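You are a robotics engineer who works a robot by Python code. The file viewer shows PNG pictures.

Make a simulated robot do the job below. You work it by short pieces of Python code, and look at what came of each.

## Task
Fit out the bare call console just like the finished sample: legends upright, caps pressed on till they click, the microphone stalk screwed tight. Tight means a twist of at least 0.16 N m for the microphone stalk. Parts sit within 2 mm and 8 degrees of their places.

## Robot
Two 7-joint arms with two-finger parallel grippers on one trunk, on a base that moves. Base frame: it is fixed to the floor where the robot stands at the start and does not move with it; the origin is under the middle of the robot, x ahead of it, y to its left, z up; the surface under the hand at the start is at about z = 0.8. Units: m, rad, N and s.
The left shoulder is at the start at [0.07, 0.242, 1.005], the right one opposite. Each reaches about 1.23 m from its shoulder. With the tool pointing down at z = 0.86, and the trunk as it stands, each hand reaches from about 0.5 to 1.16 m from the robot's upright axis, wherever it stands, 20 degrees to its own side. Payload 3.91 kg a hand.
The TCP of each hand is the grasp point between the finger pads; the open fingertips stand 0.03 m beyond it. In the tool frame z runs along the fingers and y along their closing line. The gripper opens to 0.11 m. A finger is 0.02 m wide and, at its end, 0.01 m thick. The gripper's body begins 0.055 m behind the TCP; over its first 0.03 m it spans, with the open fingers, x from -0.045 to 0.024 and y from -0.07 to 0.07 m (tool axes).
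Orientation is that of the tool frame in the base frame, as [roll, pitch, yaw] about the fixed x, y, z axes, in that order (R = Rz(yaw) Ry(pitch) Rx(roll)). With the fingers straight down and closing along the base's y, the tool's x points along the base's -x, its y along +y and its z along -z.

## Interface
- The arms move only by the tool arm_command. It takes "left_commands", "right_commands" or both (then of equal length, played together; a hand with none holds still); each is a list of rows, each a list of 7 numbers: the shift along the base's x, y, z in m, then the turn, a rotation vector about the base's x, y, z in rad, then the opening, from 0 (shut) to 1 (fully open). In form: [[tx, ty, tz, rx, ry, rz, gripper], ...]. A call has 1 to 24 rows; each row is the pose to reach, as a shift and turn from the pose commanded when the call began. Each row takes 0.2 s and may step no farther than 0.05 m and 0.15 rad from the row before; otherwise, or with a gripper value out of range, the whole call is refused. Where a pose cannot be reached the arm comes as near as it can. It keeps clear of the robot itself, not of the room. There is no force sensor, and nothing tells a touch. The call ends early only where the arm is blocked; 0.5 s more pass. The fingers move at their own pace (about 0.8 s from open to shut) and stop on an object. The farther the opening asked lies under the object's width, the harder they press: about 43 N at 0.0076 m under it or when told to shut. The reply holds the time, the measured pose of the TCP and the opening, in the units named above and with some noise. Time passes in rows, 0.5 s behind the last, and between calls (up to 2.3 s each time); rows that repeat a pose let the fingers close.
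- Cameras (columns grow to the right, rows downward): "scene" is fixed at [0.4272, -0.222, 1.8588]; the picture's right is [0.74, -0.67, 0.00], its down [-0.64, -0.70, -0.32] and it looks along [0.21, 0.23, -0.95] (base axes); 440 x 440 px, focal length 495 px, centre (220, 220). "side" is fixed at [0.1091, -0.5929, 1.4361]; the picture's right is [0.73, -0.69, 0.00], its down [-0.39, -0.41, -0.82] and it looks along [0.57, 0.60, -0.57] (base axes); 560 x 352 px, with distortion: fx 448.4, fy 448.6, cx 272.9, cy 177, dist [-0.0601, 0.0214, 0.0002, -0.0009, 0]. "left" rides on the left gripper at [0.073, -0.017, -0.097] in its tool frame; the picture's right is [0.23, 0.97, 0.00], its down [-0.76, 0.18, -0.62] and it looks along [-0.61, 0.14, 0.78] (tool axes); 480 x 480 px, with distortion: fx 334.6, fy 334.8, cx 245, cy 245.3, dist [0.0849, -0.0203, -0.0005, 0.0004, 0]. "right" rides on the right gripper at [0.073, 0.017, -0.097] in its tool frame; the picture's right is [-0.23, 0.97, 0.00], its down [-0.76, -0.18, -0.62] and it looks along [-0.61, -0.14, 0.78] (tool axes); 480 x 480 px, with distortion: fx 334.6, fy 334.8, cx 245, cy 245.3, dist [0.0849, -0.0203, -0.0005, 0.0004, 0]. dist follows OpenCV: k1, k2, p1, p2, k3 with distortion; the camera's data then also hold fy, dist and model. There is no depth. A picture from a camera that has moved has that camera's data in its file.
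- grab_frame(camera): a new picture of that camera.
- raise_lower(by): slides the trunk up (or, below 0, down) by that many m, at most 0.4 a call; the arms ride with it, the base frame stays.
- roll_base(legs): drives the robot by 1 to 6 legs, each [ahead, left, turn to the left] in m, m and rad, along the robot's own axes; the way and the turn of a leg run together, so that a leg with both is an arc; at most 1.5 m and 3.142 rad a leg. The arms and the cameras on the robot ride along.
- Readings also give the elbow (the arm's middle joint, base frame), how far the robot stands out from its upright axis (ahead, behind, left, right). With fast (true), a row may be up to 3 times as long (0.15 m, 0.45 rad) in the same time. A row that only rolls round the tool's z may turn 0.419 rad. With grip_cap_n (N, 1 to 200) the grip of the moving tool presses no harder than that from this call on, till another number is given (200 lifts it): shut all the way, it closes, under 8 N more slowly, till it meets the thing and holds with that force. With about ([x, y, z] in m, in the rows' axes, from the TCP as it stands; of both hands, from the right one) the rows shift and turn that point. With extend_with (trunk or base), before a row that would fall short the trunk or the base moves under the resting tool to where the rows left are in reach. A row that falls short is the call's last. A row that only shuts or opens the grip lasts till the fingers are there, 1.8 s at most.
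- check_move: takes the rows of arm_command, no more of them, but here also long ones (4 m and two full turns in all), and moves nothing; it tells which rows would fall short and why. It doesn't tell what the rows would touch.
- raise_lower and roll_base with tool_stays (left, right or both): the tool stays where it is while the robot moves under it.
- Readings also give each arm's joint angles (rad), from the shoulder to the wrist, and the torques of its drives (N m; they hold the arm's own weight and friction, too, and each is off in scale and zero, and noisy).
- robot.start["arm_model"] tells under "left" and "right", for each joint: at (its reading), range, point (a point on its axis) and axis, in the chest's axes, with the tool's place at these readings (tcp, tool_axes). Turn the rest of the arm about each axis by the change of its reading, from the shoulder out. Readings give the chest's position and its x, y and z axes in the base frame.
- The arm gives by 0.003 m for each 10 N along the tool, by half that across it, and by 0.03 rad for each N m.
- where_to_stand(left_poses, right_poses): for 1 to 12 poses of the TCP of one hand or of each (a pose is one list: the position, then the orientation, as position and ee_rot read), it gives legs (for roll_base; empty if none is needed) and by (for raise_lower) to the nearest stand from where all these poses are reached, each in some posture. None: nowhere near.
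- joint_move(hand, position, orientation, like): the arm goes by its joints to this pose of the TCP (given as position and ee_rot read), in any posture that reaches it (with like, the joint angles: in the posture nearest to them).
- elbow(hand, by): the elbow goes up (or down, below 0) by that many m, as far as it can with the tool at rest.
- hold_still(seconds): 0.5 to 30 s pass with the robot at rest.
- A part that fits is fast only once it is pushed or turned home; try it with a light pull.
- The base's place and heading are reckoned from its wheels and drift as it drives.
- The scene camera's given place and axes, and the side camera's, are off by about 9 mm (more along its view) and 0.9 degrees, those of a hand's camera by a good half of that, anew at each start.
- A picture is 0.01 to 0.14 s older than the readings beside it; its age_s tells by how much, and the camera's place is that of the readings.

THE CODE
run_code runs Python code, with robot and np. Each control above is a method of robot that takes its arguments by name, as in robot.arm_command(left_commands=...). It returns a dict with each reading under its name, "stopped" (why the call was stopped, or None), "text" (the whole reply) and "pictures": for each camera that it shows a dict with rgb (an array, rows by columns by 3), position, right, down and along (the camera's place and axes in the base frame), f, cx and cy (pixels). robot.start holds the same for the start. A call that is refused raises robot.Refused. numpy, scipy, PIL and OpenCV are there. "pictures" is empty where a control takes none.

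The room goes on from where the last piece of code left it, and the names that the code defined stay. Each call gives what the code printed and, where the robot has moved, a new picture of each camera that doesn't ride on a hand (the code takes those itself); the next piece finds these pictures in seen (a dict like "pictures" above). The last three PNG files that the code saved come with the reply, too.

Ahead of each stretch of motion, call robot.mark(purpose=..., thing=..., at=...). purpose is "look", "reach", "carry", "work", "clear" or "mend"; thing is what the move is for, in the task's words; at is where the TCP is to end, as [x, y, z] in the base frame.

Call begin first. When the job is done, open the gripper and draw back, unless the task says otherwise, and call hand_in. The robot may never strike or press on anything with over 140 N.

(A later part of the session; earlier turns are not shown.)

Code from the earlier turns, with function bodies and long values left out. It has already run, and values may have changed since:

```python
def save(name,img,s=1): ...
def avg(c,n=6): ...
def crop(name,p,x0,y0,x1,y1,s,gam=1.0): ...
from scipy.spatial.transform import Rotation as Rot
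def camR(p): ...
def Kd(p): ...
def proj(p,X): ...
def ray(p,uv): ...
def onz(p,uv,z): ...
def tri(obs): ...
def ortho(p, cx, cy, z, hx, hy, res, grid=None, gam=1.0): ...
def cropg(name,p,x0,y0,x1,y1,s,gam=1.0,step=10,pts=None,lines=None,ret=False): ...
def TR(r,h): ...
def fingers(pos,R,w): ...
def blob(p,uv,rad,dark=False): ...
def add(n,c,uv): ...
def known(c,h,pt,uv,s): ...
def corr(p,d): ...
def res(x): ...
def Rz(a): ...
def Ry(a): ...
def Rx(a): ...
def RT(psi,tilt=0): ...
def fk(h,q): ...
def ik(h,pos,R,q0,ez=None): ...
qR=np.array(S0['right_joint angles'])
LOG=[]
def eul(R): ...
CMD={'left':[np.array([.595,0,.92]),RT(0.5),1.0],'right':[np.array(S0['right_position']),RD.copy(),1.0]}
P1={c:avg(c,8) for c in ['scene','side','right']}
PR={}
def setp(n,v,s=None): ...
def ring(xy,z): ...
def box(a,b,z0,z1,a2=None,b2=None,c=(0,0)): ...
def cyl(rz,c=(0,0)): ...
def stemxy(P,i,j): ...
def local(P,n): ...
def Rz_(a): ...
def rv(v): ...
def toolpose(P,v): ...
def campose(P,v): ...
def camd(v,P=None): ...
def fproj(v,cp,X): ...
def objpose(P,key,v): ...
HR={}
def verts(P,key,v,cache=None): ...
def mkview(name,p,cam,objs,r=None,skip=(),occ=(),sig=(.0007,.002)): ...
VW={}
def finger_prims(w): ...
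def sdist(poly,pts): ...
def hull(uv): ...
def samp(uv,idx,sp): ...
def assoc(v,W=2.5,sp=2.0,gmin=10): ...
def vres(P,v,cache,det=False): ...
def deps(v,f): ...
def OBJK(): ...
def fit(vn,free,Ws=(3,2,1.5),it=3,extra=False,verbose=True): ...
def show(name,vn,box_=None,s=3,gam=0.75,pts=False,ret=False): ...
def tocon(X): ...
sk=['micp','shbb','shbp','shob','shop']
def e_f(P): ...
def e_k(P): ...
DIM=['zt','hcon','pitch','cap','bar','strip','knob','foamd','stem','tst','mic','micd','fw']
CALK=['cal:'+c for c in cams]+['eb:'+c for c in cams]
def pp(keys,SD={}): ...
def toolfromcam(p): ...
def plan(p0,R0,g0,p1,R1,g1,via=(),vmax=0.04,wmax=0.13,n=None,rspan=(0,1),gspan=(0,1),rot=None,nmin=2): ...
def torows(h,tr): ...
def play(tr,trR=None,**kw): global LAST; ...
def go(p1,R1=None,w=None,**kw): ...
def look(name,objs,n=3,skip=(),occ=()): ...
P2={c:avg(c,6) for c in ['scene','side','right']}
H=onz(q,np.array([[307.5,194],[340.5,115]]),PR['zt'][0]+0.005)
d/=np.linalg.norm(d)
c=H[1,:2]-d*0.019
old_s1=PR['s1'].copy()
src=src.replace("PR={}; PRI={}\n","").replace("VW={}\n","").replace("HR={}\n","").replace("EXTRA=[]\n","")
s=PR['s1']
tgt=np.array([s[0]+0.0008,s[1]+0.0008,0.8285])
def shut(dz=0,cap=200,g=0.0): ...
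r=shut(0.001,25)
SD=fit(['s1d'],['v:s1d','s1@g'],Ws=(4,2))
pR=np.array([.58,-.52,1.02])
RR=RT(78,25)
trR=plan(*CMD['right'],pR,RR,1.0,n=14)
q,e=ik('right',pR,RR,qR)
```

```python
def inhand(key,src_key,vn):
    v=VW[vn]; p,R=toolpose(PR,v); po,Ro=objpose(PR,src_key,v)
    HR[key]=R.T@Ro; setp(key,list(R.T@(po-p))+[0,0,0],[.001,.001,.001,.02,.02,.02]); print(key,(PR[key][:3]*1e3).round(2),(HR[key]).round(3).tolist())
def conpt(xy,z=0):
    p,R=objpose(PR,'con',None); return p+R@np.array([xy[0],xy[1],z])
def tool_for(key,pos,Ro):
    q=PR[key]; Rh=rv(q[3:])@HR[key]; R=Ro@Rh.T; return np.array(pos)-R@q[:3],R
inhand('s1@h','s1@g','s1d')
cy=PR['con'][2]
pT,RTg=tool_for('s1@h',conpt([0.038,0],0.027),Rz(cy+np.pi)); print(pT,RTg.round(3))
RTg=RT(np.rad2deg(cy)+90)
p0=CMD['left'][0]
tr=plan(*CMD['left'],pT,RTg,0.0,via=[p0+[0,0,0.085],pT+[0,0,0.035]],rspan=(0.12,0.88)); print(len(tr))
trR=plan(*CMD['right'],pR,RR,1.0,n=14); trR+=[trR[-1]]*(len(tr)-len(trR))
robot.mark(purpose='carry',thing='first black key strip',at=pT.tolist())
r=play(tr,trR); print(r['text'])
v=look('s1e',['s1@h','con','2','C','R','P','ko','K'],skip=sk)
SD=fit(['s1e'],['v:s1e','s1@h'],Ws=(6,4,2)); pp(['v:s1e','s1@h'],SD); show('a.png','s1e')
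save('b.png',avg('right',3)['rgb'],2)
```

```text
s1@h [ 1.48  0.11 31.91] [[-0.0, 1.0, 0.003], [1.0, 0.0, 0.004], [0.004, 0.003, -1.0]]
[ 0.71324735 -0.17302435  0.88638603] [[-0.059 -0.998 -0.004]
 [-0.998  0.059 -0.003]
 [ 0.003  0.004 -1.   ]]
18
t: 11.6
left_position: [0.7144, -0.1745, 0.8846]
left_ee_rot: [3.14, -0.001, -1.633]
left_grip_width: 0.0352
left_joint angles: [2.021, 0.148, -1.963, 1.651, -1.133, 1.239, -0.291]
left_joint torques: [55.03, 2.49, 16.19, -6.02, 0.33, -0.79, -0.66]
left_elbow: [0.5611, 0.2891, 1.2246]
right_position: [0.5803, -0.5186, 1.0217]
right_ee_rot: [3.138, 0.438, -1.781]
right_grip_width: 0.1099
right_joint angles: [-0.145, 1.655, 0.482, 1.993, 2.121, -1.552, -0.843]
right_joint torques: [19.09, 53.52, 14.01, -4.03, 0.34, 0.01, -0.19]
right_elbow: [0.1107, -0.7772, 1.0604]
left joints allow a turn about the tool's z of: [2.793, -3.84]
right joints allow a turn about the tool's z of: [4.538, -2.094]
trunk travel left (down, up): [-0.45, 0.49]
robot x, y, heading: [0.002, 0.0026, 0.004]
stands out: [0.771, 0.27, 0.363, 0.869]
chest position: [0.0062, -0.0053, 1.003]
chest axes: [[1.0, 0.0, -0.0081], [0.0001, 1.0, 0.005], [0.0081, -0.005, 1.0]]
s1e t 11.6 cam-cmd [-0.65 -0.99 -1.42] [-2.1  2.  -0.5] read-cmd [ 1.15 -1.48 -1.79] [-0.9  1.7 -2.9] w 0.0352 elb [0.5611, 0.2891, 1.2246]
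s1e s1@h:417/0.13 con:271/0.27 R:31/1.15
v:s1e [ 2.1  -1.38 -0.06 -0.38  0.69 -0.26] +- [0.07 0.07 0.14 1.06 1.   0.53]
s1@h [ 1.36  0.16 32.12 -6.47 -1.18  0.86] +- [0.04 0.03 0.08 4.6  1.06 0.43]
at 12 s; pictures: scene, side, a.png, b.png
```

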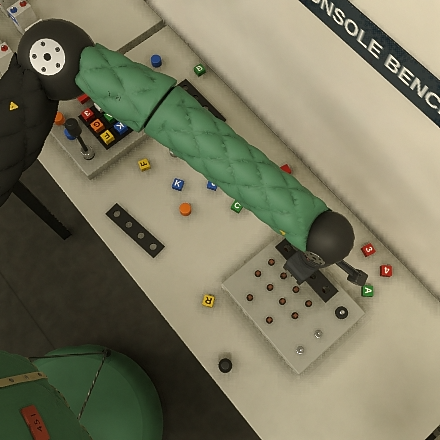

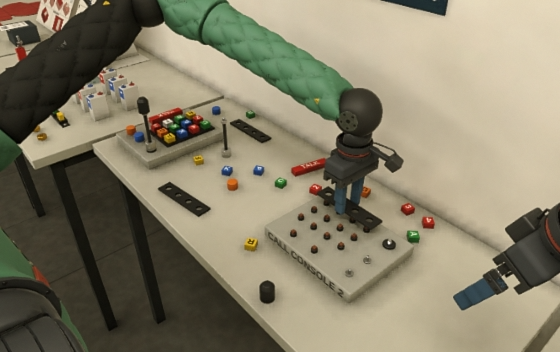

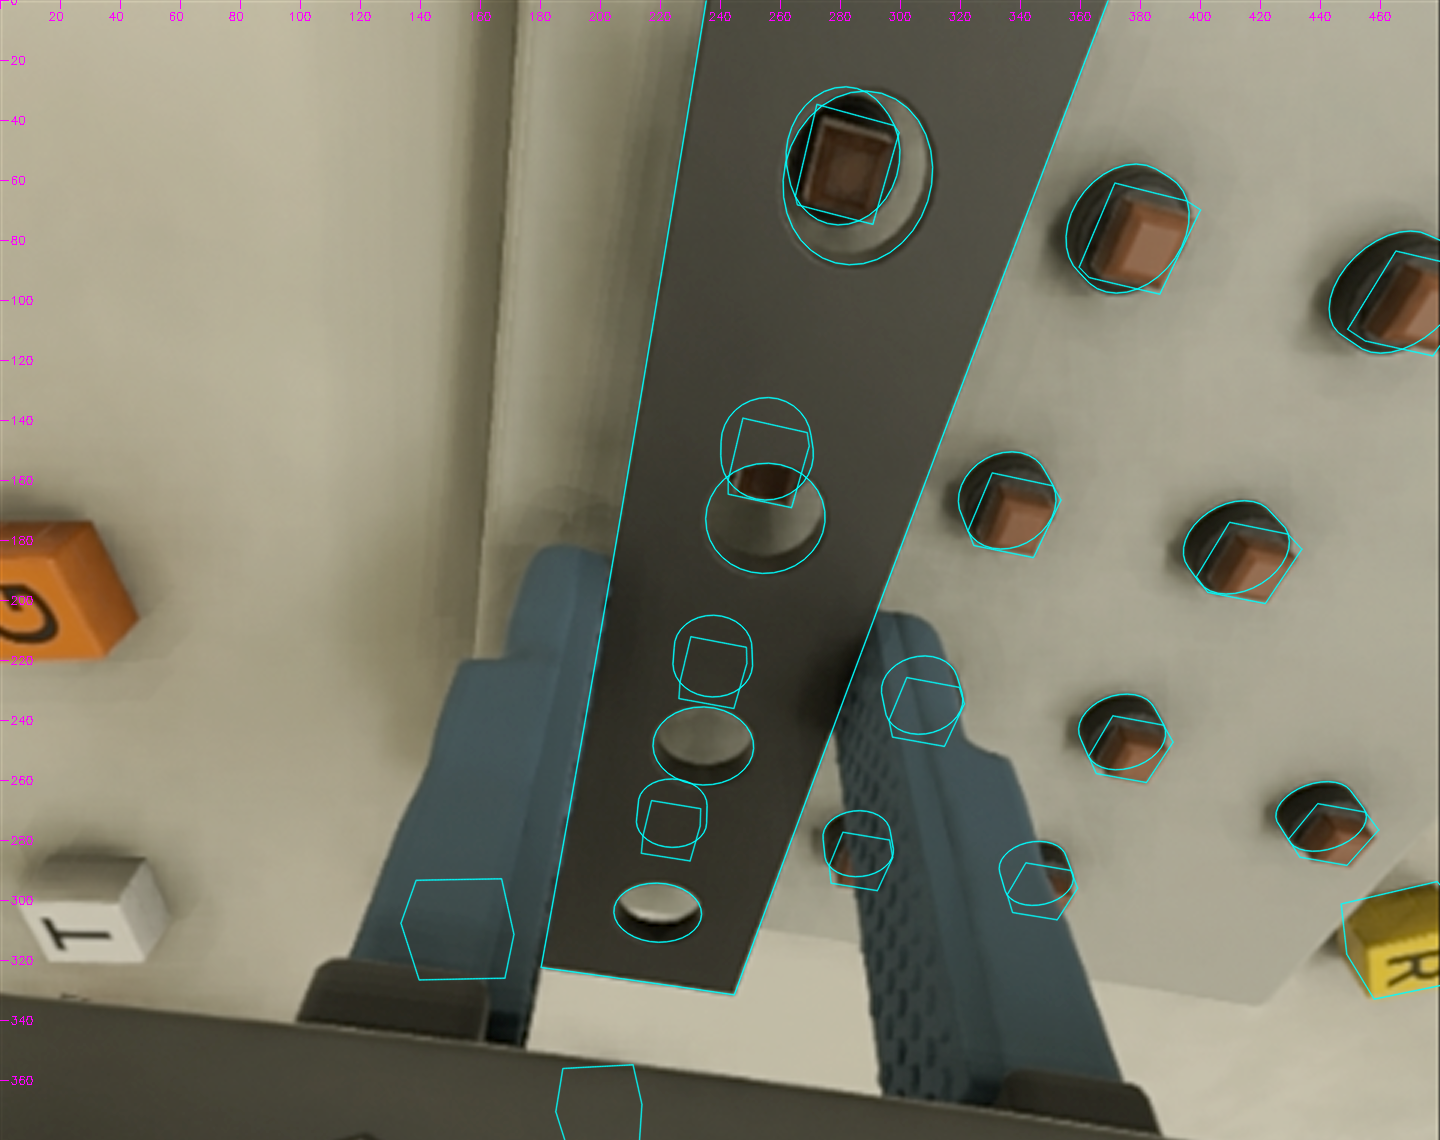

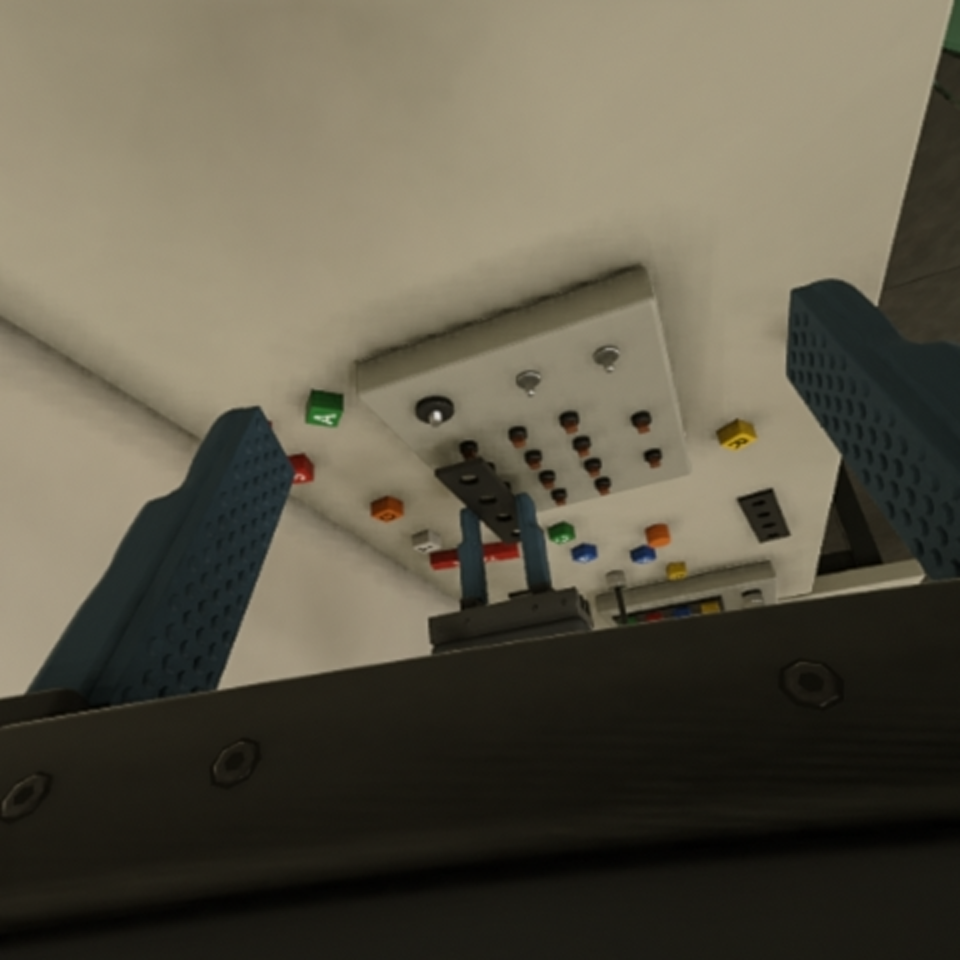

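```python
src=open('fitlib.py').read()
src=src.replace("rc,hc,a,hs=P['stem']; o=[]","rc,hc,a,hs,b=P['stem']; o=[]")
src=src.replace("cyl([(rc,0),(rc,hc)],c))); o.append(('st%d%d'%(i,j),'c',box(a,a,hc,hs,c=c)))","cyl([(rc,0),(rc,hc-.001),(rc-.001,hc)],c))); o.append(('st%d%d'%(i,j),'c',np.vstack([box(a,a,hc,hs-b,c=c),ring(SQ*(a-2*b)+c,hs)])))")
src=src.replace("if A['nm'][:2]=='st' and A['nm']!='stalk': ok&=~((i<4)&(j<4))","if A['nm'][:2]=='st' and A['nm']!='stalk':\n            B=pr[[k for k,b_ in enumerate(pr) if b_ is A][0]-1]; ok&=sdist(B['uv'][B['h']],qp)>0.8")
open('fitlib.py','w').write(src); exec(src)
setp('stem',[.007,.005,.008,.0125,.001],[.001,.001,.001,.002,.0003])
VW['s1e']['objs']=['s1@h','con','G','T','R']
VW['s1d']['objs']=['s1@h','s2']
for n in['l0','s1a','s1b','s1c','s1d','s1e']:
    v=VW[n]; pc,Rc=toolfromcam(dict(v,position=v['p0'])); pr_,Rr=TR(v['r'],'left'); old=toolpose(PR,v)
    v['tp']=(pc+pr_)/2; v['tR']=Rot.from_matrix([Rc,Rr]).mean().as_matrix()
    setp('v:'+n,np.zeros(6),[.0006]*3+[.0015]*3); PR['v:'+n][:]=np.r_[old[0]-v['tp'],Rot.from_matrix(old[1]@v['tR'].T).as_rotvec()]
def allfree(vn): return sorted({k for n in vn for k in VW[n]['objs']})+['v:'+n for n in vn]
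vn=list(VW)
SD=fit(vn,allfree(vn)+DIM+CALK,Ws=(3,2,1.5),it=2,extra=True)
pp(['con','s1@h']+DIM+CALK+['v:'+n for n in vn if 'v:'+n in PR],SD)
for n in vn:
    if 'cmd' in VW[n]:
        p,R=toolpose(PR,VW[n]); c=VW[n]['cmd']; print(n,((p-c[0])*1e3).round(2),(Rot.from_matrix(R@c[1].T).as_rotvec()*1e3).round(1))
show('a.png','s1e',(250,20,480,230),6); cropg('b.png',VW['s1e'],250,20,480,230,6,0.7)
```

```text
sc0 T:12/0.38 G:15/0.45 3:12/0.12 4:16/0.29 A:16/0.23 2:14/0.11 C:13/0.13 P:13/0.15 K:13/0.19 F:13/0.16 R:15/0.70 TALK:46/0.27 s1@old:120/0.08 s2:118/0.12 ko:20/0.22 kb:19/0.09 foam:22/0.11 con:43/0.08
sc1 B:11/0.20 s3:95/0.07
sd0 G:12/0.30 4:16/0.12 A:16/0.14 2:13/0.13 C:12/0.15 P:11/0.11 K:10/0.12 F:10/0.40 R:15/0.65 B:7/0.29 TALK:38/0.20 s1@old:95/0.18 s2:85/0.08 s3:58/0.10 ko:20/0.21 kb:15/0.17 foam:33/0.04 con:96/0.09
r0 A:26/0.11 4:24/0.14 3:24/0.07 con:139/0.09
l0 T:29/0.13 2:34/0.12 P:26/0.26 TALK:104/0.25 s3:204/0.10 kb:39/0.07 B:16/0.10
s1a 2:45/0.16 C:46/0.18 P:45/0.13 K:19/0.06 TALK:52/0.13 s1@old:363/0.10 s2:98/0.11 ko:38/0.13 con:21/0.12
s1b C:37/0.09 K:37/0.12 s1:346/0.09 s2:35/0.16 ko:64/0.09
sd2 s1:68/0.81 s2:85/0.08
s1c s1:465/0.11 s2:194/0.11 ko:7/0.20
s1d s1@h:381/0.12 s2:211/0.10
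s1e s1@h:416/0.13 con:240/0.10 G:48/0.18 T:40/0.18 R:31/0.36
con [ 674.44 -171.87  -59.16] +- [0.34 0.3  1.49]
s1@h [ 1.53  0.04 32.07 -7.91 -0.74  0.28] +- [0.21 0.14 0.31 3.58 1.16 1.44]
zt [797.8] +- [0.41]
hcon [30.1] +- [0.17]
pitch [38.] +- [0.05]
cap [21.48 21.55 14.39] +- [0.15 0.14 0.11]
bar [98.75 20.08 15.64] +- [0.36 0.22 0.35]
strip [151.93  35.9    5.06   7.59] +- [0.2  0.06 0.07 0.02]
knob [12.8  18.75  0.99] +- [0.1  0.42 0.44]
foamd [13.72 35.66  6.47  9.21] +- [0.16 2.4  2.41 1.98]
stem [ 6.9   6.36  7.89 12.27  1.01] +- [0.03 0.2  0.17 0.33 0.3 ]
tst [-8.402e+01 -6.000e-02  6.015e+01] +- [0.14 0.12 0.21]
mic [  38.89 -114.13] +- [0.31 0.22]
micd [12.94  4.62  4.   12.  ] +- [0.17 0.71 3.   3.  ]
fw [9.29] +- [0.17]
cal:scene [ 2.3   2.61  9.51  1.45  4.61 17.86] +- [2.22 1.82 1.2  1.65 2.02 1.35]
cal:side [  1.69  -2.13  -9.47 -13.95  -5.3    2.91] +- [1.22 0.78 1.19 0.74 1.25 0.92]
cal:left [ 0.64 -7.84  3.54 -5.53  3.94  3.6 ] +- [0.23 0.2  0.31 0.92 1.19 1.13]
cal:right [-6.39 -0.28  3.57 -9.53  7.85  6.25] +- [0.57 0.54 0.67 1.48 1.81 1.38]
eb:scene [-69.14] +- [24.33]
eb:side [-63.61] +- [24.36]
eb:left [-60.14] +- [41.07]
eb:right [-125.26] +- [50.1]
v:l0 [-0.68  0.01  1.04 -0.06  0.43 -0.69] +- [0.44 0.42 0.38 1.04 1.28 0.93]
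v:s1a [-0.16  0.27 -0.83 -0.12 -0.96 -0.71] +- [0.27 0.27 0.26 1.06 1.02 0.81]
v:s1b [ 0.18  0.26  0.37 -0.07 -0.61  0.81] +- [0.26 0.25 0.26 1.05 1.04 0.82]
v:s1c [-0.44 -0.74 -0.48  0.26  0.36 -0.16] +- [0.28 0.28 0.26 1.03 0.99 0.83]
v:s1d [ 0.58 -0.28 -0.61 -0.45 -0.05 -0.38] +- [0.29 0.28 0.3  1.32 1.43 1.18]
v:s1e [ 0.61 -0.58  0.26 -0.58  1.04  0.45] +- [0.37 0.37 0.28 1.17 1.03 1.02]
s1a [0.33 0.24 0.26] [-0.7 -2.7 -0.5]
s1b [-1.37 -0.58  0.38] [-0.2 -1.1 -1. ]
s1c [ 0.62 -0.17  1.39] [1.9 2.2 7.3]
s1d [ 0.83 -0.27  0.36] [ 2.7  2.5 -1.1]
s1e [ 0.86 -1.82 -1.35] [-2.1  2.9 -1.3]
at 12 s; pictures: a.png, b.png
```

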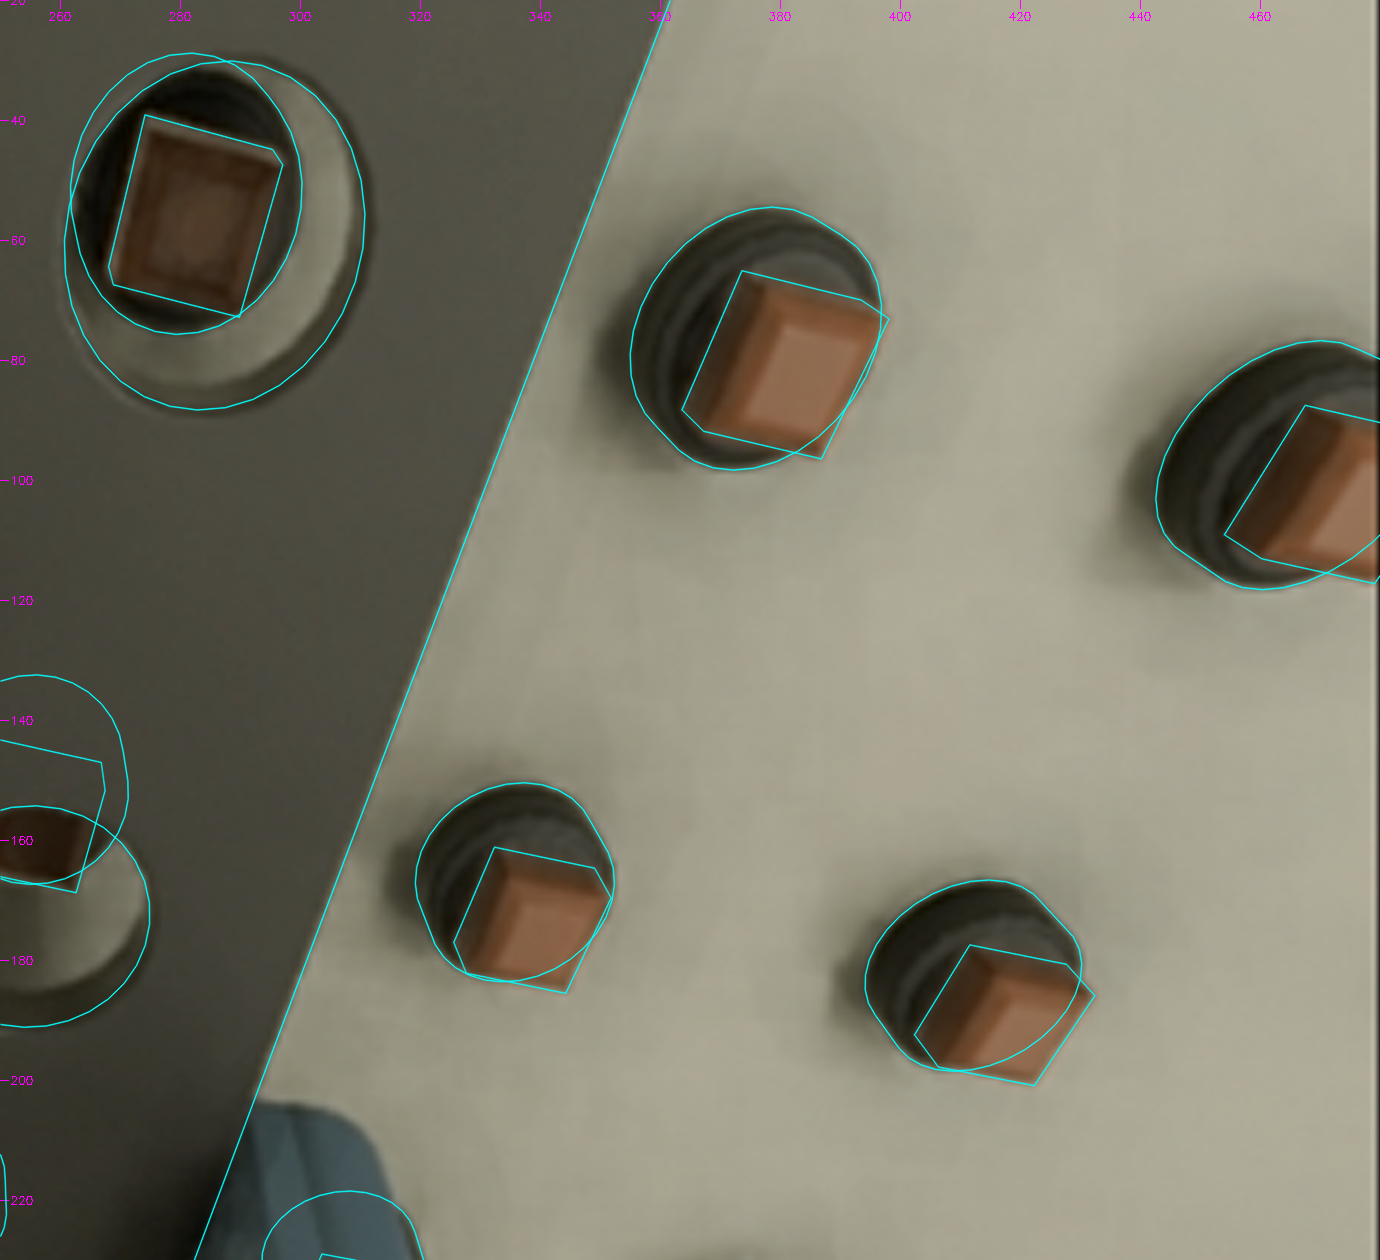

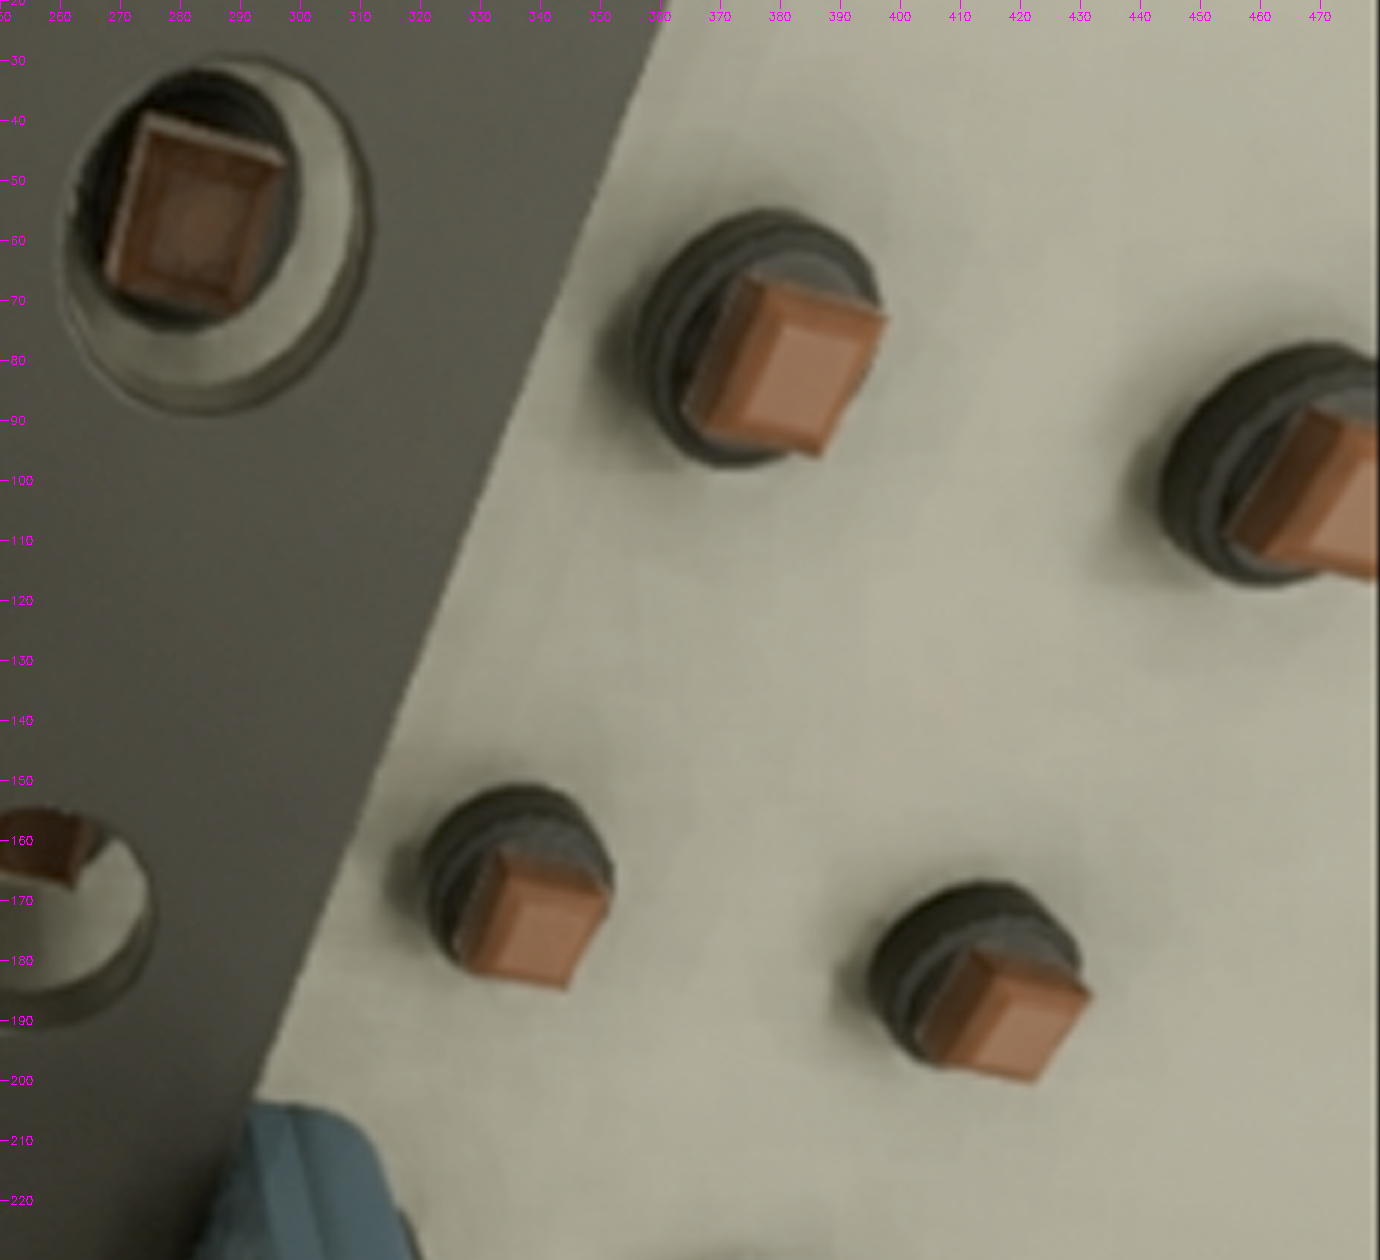

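```python
def rel(key,vn):
    v=VW[vn]; po,Ro=objpose(PR,key,v); pc,Rc=objpose(PR,'con',v)
    e=Rot.from_matrix(Rc.T@Ro).as_euler('xyz'); print('rel',key,vn,(Rc.T@(po-pc)*1e3).round(2),np.rad2deg(e).round(2)); return Rc.T@(po-pc),e
def newcmd(vn,pT,RT_,gain_rot=1.0):
    v=VW[vn]; p,R=toolpose(PR,v); c=v['cmd']
    w=Rot.from_matrix(R@c[1].T).as_rotvec()
    return pT-(p-c[0]),rv(-w*gain_rot)@RT_
def level(R,tilt=0):
    return RT(np.rad2deg(np.arctan2(R[1,1],R[0,1]))-90,tilt)
rel('s1@h','s1e')
pT,RTg=tool_for('s1@h',conpt([0.038,0],0.009),Rz(PR['con'][2]+np.pi))
p1,R1=newcmd('s1e',pT,RTg); print(p1,Rot.from_matrix(R1@CMD['left'][1].T).as_rotvec())
robot.mark(purpose='carry',thing='first black key strip',at=p1.tolist())
r=go(p1,R1,via=[p1+[0,0,0.010]],n=4); print(r['left_joint torques'])
v=look('s1f',['s1@h','con','G','T','R'],skip=sk)
SD=fit(['s1f'],['v:s1f'],Ws=(5,3,2)); pp(['v:s1f'],SD); rel('s1@h','s1f'); show('a.png','s1f')
```

```text
rel s1@h s1e [39.64 -2.23 25.08] [-9.000e-02 -3.900e-01  1.799e+02]
[ 0.71152075 -0.17063378  0.87030485] [-0.00201863 -0.00673855  0.0018175 ]
[55.03, 2.24, 15.81, -5.74, 0.36, -0.58, -0.8]
s1f t 12.9 cam-cmd [ 0.37 -1.36  0.63] [ 2.2  0.8 -2.6] read-cmd [-0.12 -1.07 -1.1 ] [ 2.5 -2.9 -2.7] w 0.0352 elb [0.5659, 0.2902, 1.2168]
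s1f s1@h:275/0.14 con:256/0.11 G:38/0.12 T:23/0.71 R:14/0.15
v:s1f [ 1.39  0.16 -0.8  -0.57 -2.17 -0.2 ] +- [0.05 0.04 0.06 0.84 0.47 0.35]
rel s1@h s1f [38.98  0.79 10.17] [ -0.22   0.23 179.91]
at 13 s; pictures: scene, side, a.png
```

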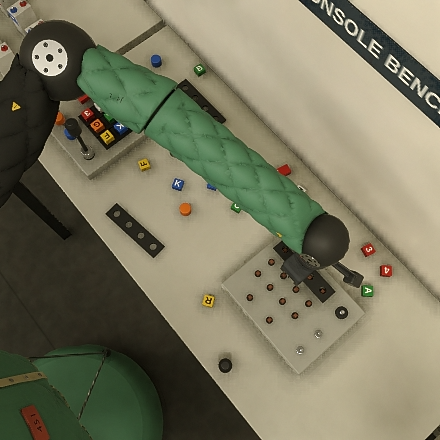

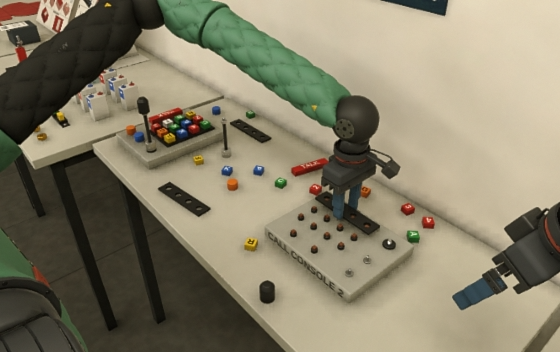

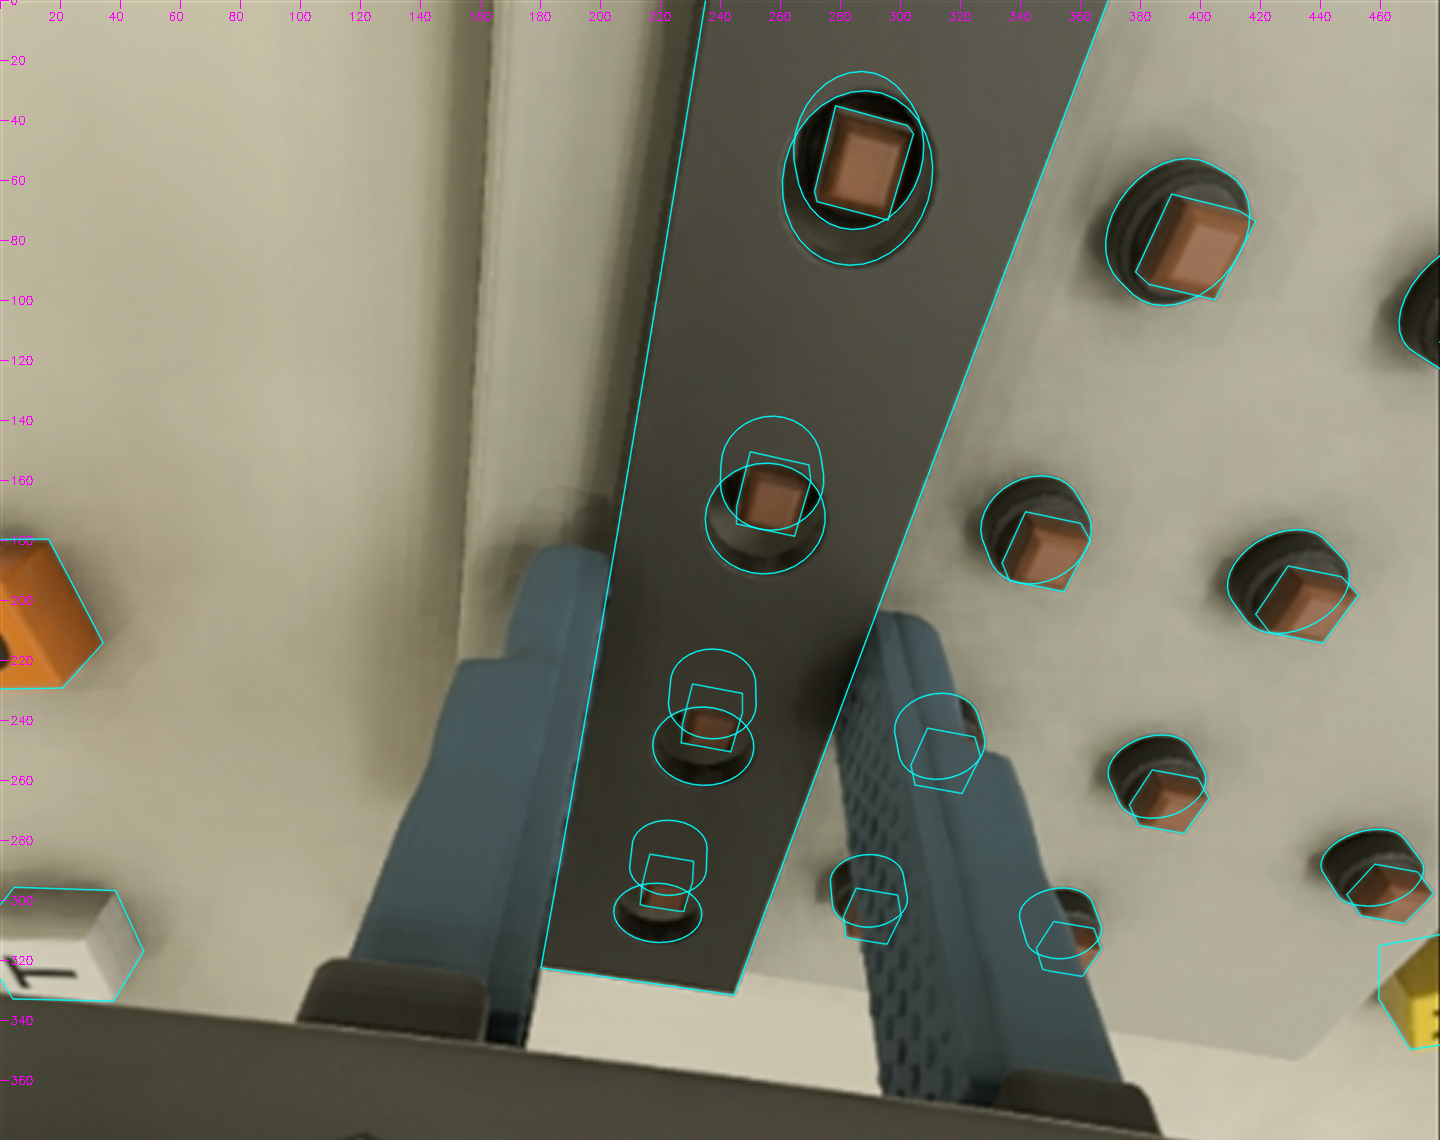

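```python
pT,RTg=tool_for('s1@h',conpt([0.038,0],-0.0005),Rz(PR['con'][2]+np.pi))
p1,R1=newcmd('s1f',pT,RTg,); R1=CMD['left'][1]; print(p1-CMD['left'][0])
robot.mark(purpose='carry',thing='first black key strip',at=p1.tolist())
r=go(p1,R1,via=[p1+[0,0,0.008]],n=4); print(r['left_joint torques'])
v=look('s1g',['s1@h','con','G','R'],skip=sk)
SD=fit(['s1g'],['v:s1g','s1@h'],Ws=(5,3,2)); pp(['v:s1g','s1@h'],SD); rel('s1@h','s1g'); show('a.png','s1g')
```

```text
[-0.00089178 -0.00061621 -0.01067455]
[54.25, 2.25, 14.48, -4.03, 0.49, -0.27, -0.85]
s1g t 13.9 cam-cmd [ 0.95 -0.31  1.34] [ 1.4 -0.  -4.1] read-cmd [-0.03 -0.45 -0.93] [ 2.5 -2.9 -2.7] w 0.0352 elb [0.566, 0.2899, 1.2165]
s1g s1@h:318/0.18 con:281/0.12 G:27/0.16 R:13/0.13
v:s1g [ 0.35 -0.56 -0.53 -0.61  0.    1.17] +- [0.04 0.03 0.06 0.92 0.53 0.36]
s1@h [  2.49  -0.67  29.75 -12.36  21.24  -5.14] +- [0.07 0.04 0.13 5.94 1.37 0.57]
rel s1@h s1g [38.31 -0.55  2.79] [ 1.0900e+00 -1.0000e-01 -1.7979e+02]
at 14 s; pictures: scene, side, a.png
```

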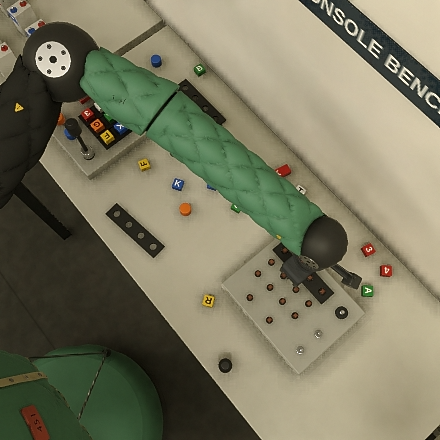

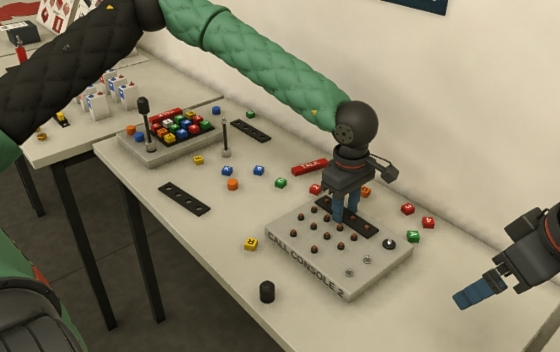

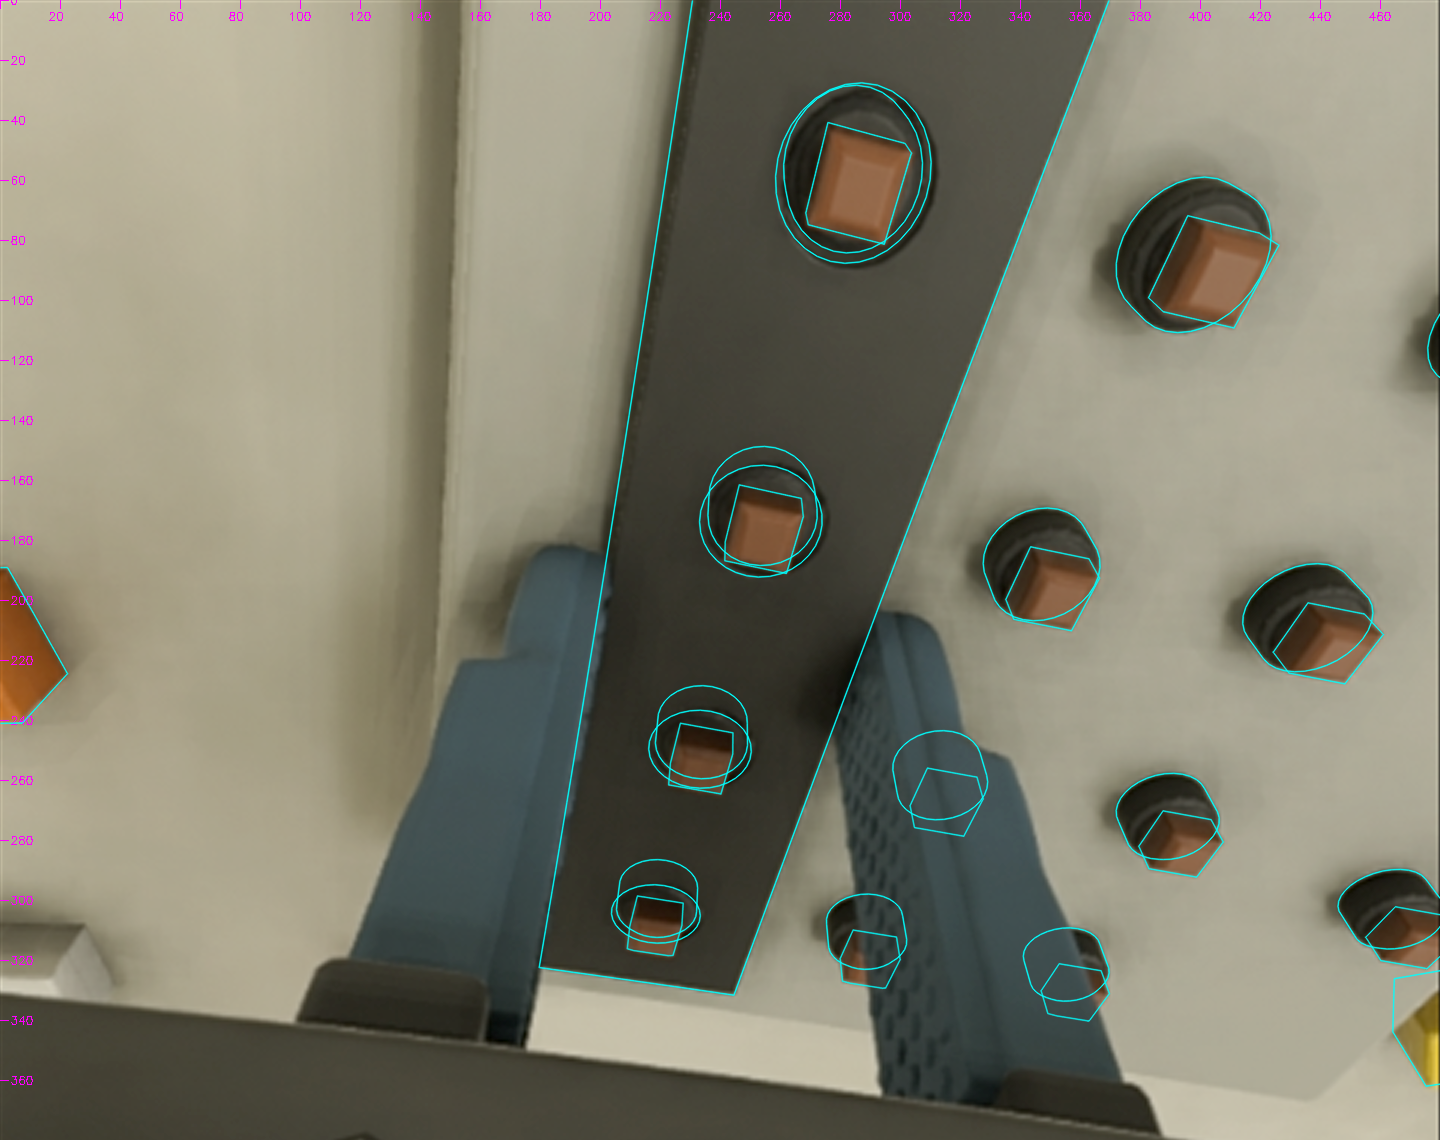

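```python
def depart(w_rel,zup,p1,R1,w1,what,nxt,via_extra=(),zin=0.03,**kw):
    "open a little, rise and flow on to the hover over the next part"
    p0,R0,g0=CMD['left']
    robot.mark(purpose='clear',thing=what,at=[p0[0],p0[1],p0[2]+0.01])
    if w_rel is not None: play([(p0,R0,w_rel/0.11)])
    p0,R0,g0=CMD['left']; p1=np.array(p1,float)
    robot.mark(purpose='reach',thing=nxt,at=p1.tolist())
    via=[[p0[0],p0[1],zup]]+list(via_extra)+[p1+[0,0,max(zin,zup-p1[2])]]
    kw.setdefault('rspan',(0.2,0.9)); kw.setdefault('gspan',(0.25,0.6))
    return go(p1,R1,w1,via=via,**kw)
s=PR['s2']
r=depart(0.043,0.915,[s[0],s[1],0.862],RT(np.rad2deg(s[2])+90),0.052,'first black key strip','second black key strip')
v=look('s2a',['s2','F','K','ko'],skip=sk)
SD=fit(['s2a'],['v:s2a'],Ws=(5,3,2)); pp(['v:s2a'],SD); show('a.png','s2a')
save('b.png',avg('right',3)['rgb'][100:340,130:400][::-1,::-1].copy(),4)
```

```text
s2a t 18.1 cam-cmd [ 0.93  0.56 -2.35] [0.4 0.8 0.6] read-cmd [ 0.6   0.79 -1.4 ] [-0.   0.6 -2.4] w 0.0522 elb [0.4006, 0.6081, 1.2318]
s2a s2:414/0.19 F:33/0.40
v:s2a [ 0.61 -1.21 -0.01  2.6  -1.63  0.34] +- [0.07 0.07 0.12 1.11 0.98 0.42]
at 18 s; pictures: scene, side, a.png, b.png
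```

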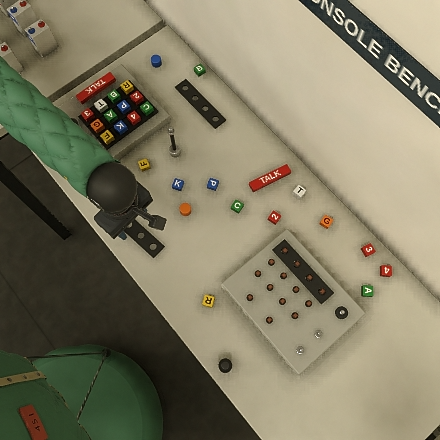

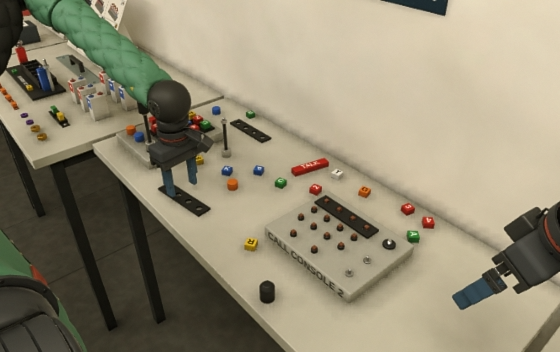

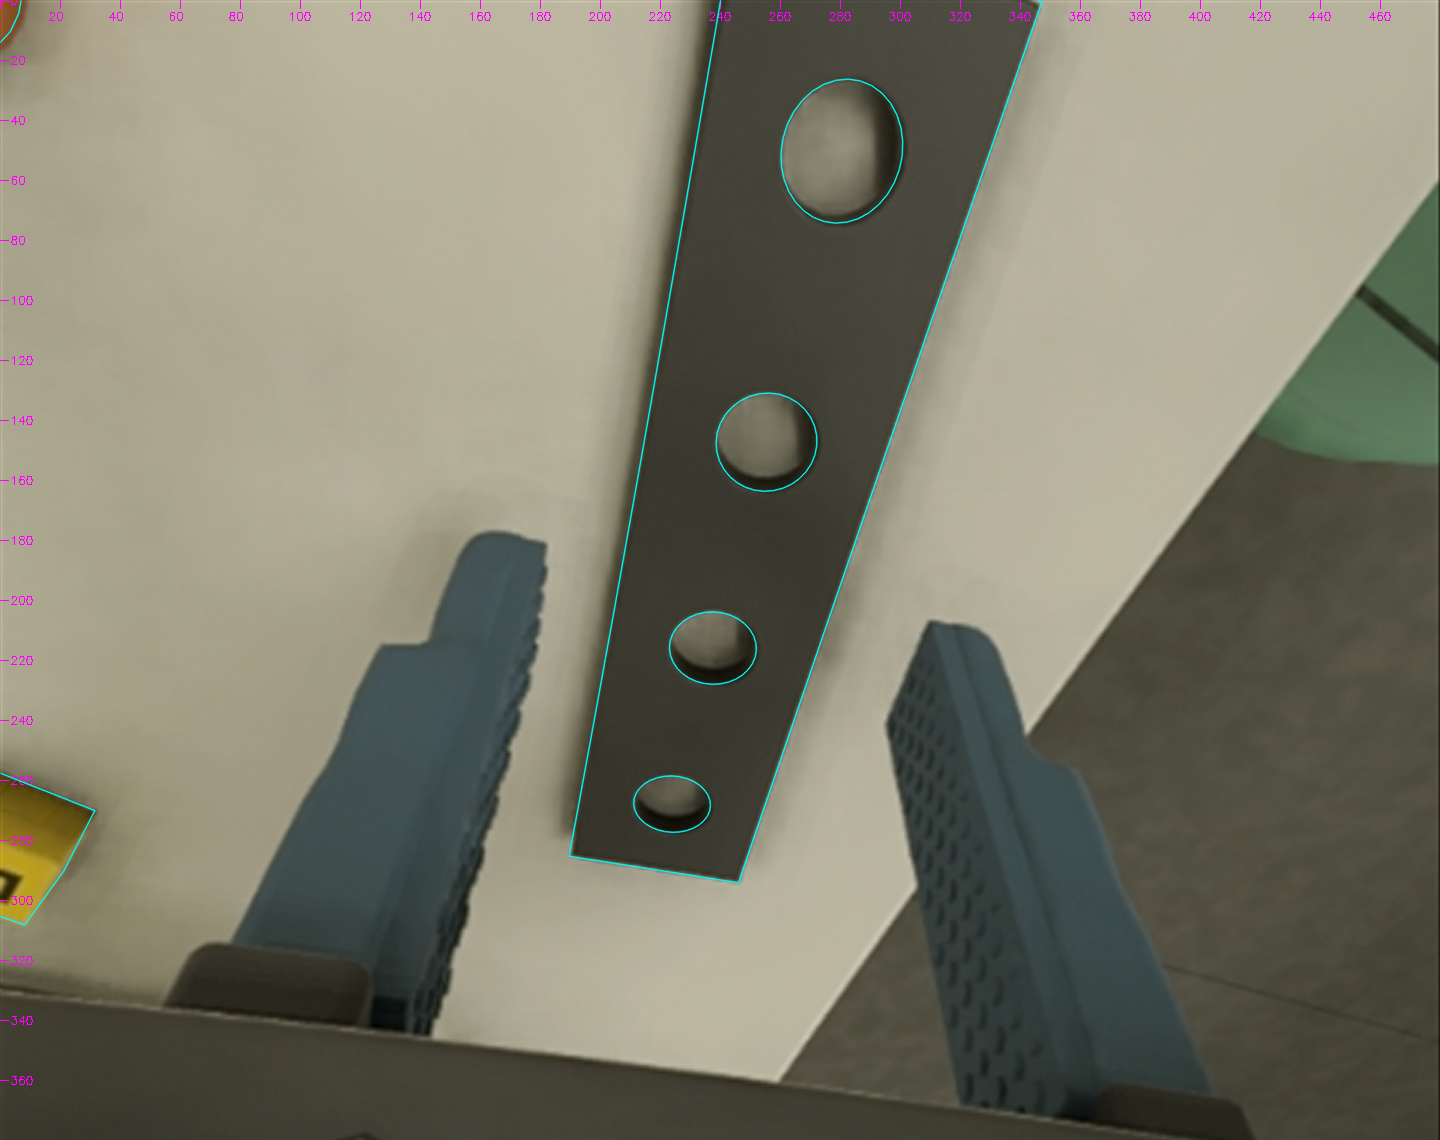

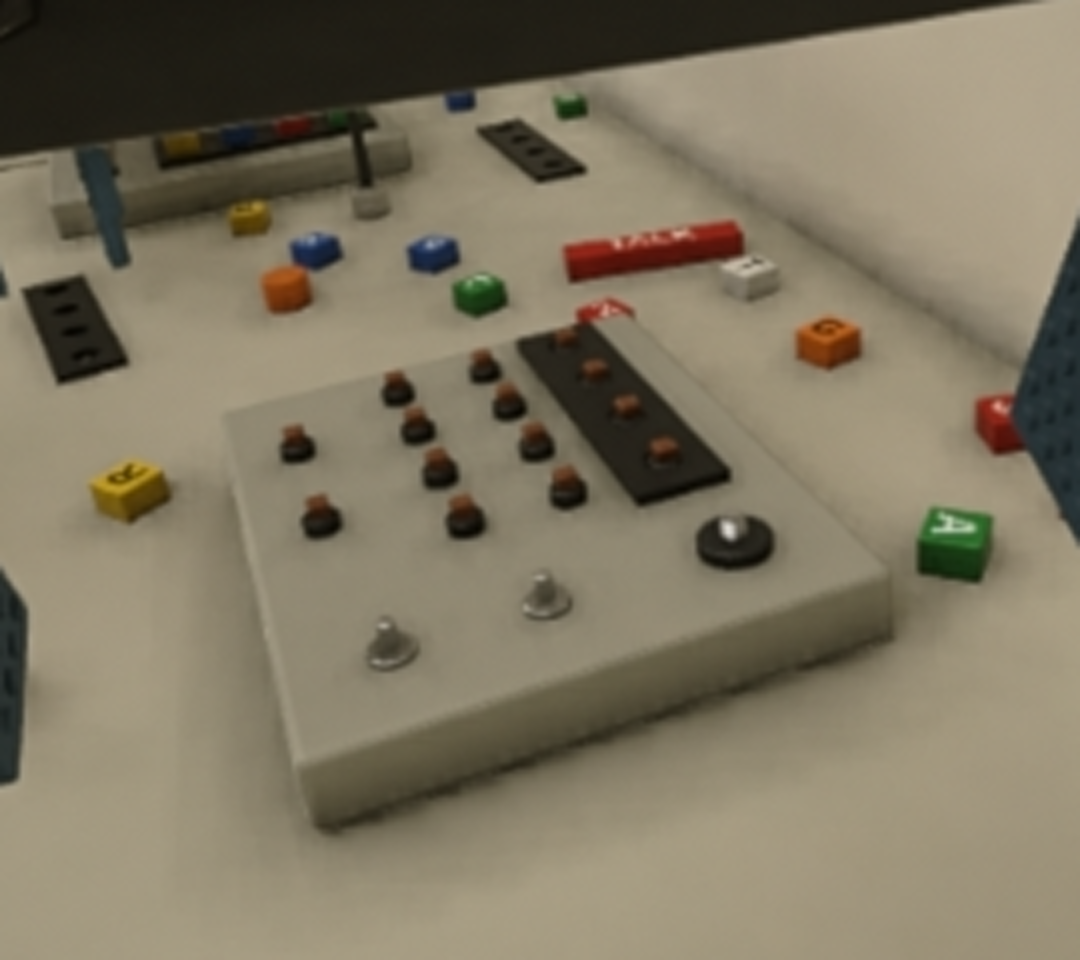

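```python
def verr(n):
    p,R=toolpose(PR,VW[n]); c=VW[n]['cmd']; print('  err',n,((p-c[0])*1e3).round(2),(Rot.from_matrix(R@c[1].T).as_rotvec()*1e3).round(1))
v=look('s2b',['s2','F','K','ko'],skip=sk)
SD=fit(['s2b'],['v:s2b'],Ws=(5,3,2)); verr('s2a'); verr('s2b'); verr('s1f'); verr('s1g')
for r in LOG: print(r['t'],r['chest position'],r['chest axes'][2],r['left_joint torques'])
```

```text
s2b t 18.1 cam-cmd [ 0.93  0.56 -2.35] [0.4 0.8 0.6] read-cmd [ 0.6   0.79 -1.4 ] [-0.   0.6 -2.4] w 0.0522 elb [0.4006, 0.6081, 1.2318]
s2b s2:410/0.18 F:33/0.43
  err s2a [ 1.54 -0.64 -2.36] [ 3.  -0.8  0.9]
  err s2b [ 1.54 -0.64 -2.35] [ 3.  -0.7  0.9]
  err s1f [ 1.75 -1.2  -0.17] [ 1.6 -1.3 -2.8]
  err s1g [ 1.3  -0.86  0.8 ] [ 0.8 -0.  -3. ]
2.5 [0.0075, -0.0021, 1.0034] [0.0075, -0.0019, 1.0] [47.09, -4.62, 15.4, -4.43, 0.33, -0.61, -0.73]
4.0 [0.0075, -0.001, 1.0052] [0.0075, -0.0018, 1.0] [49.21, -4.6, 16.3, -3.26, 0.25, -0.61, -0.66]
5.8 [0.0066, -0.0025, 1.0028] [0.0071, -0.0015, 1.0] [44.92, -5.68, 13.54, -1.8, 0.36, -0.94, -0.65]
7.1 [0.0068, -0.0027, 1.0027] [0.0073, -0.0017, 1.0] [46.57, -6.42, 14.2, -2.64, 0.2, -0.7, -0.66]
11.6 [0.0062, -0.0053, 1.003] [0.0081, -0.005, 1.0] [55.03, 2.49, 16.19, -6.02, 0.33, -0.79, -0.66]
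12.9 [0.0062, -0.0052, 1.003] [0.008, -0.0049, 1.0] [55.03, 2.24, 15.81, -5.74, 0.36, -0.58, -0.8]
13.9 [0.0062, -0.0053, 1.0031] [0.0081, -0.005, 1.0] [54.25, 2.25, 14.48, -4.03, 0.49, -0.27, -0.85]
14.7 [0.006, -0.0052, 1.003] [0.0079, -0.0049, 1.0] [54.23, 1.42, 15.63, -4.99, 0.43, -0.69, -0.72]
18.1 [0.0066, -0.0017, 1.0044] [0.0064, -0.0022, 1.0] [39.34, -13.43, 12.55, -3.62, 0.3, -0.66, -0.72]
at 18 s; pictures: none, as the robot has not moved
```

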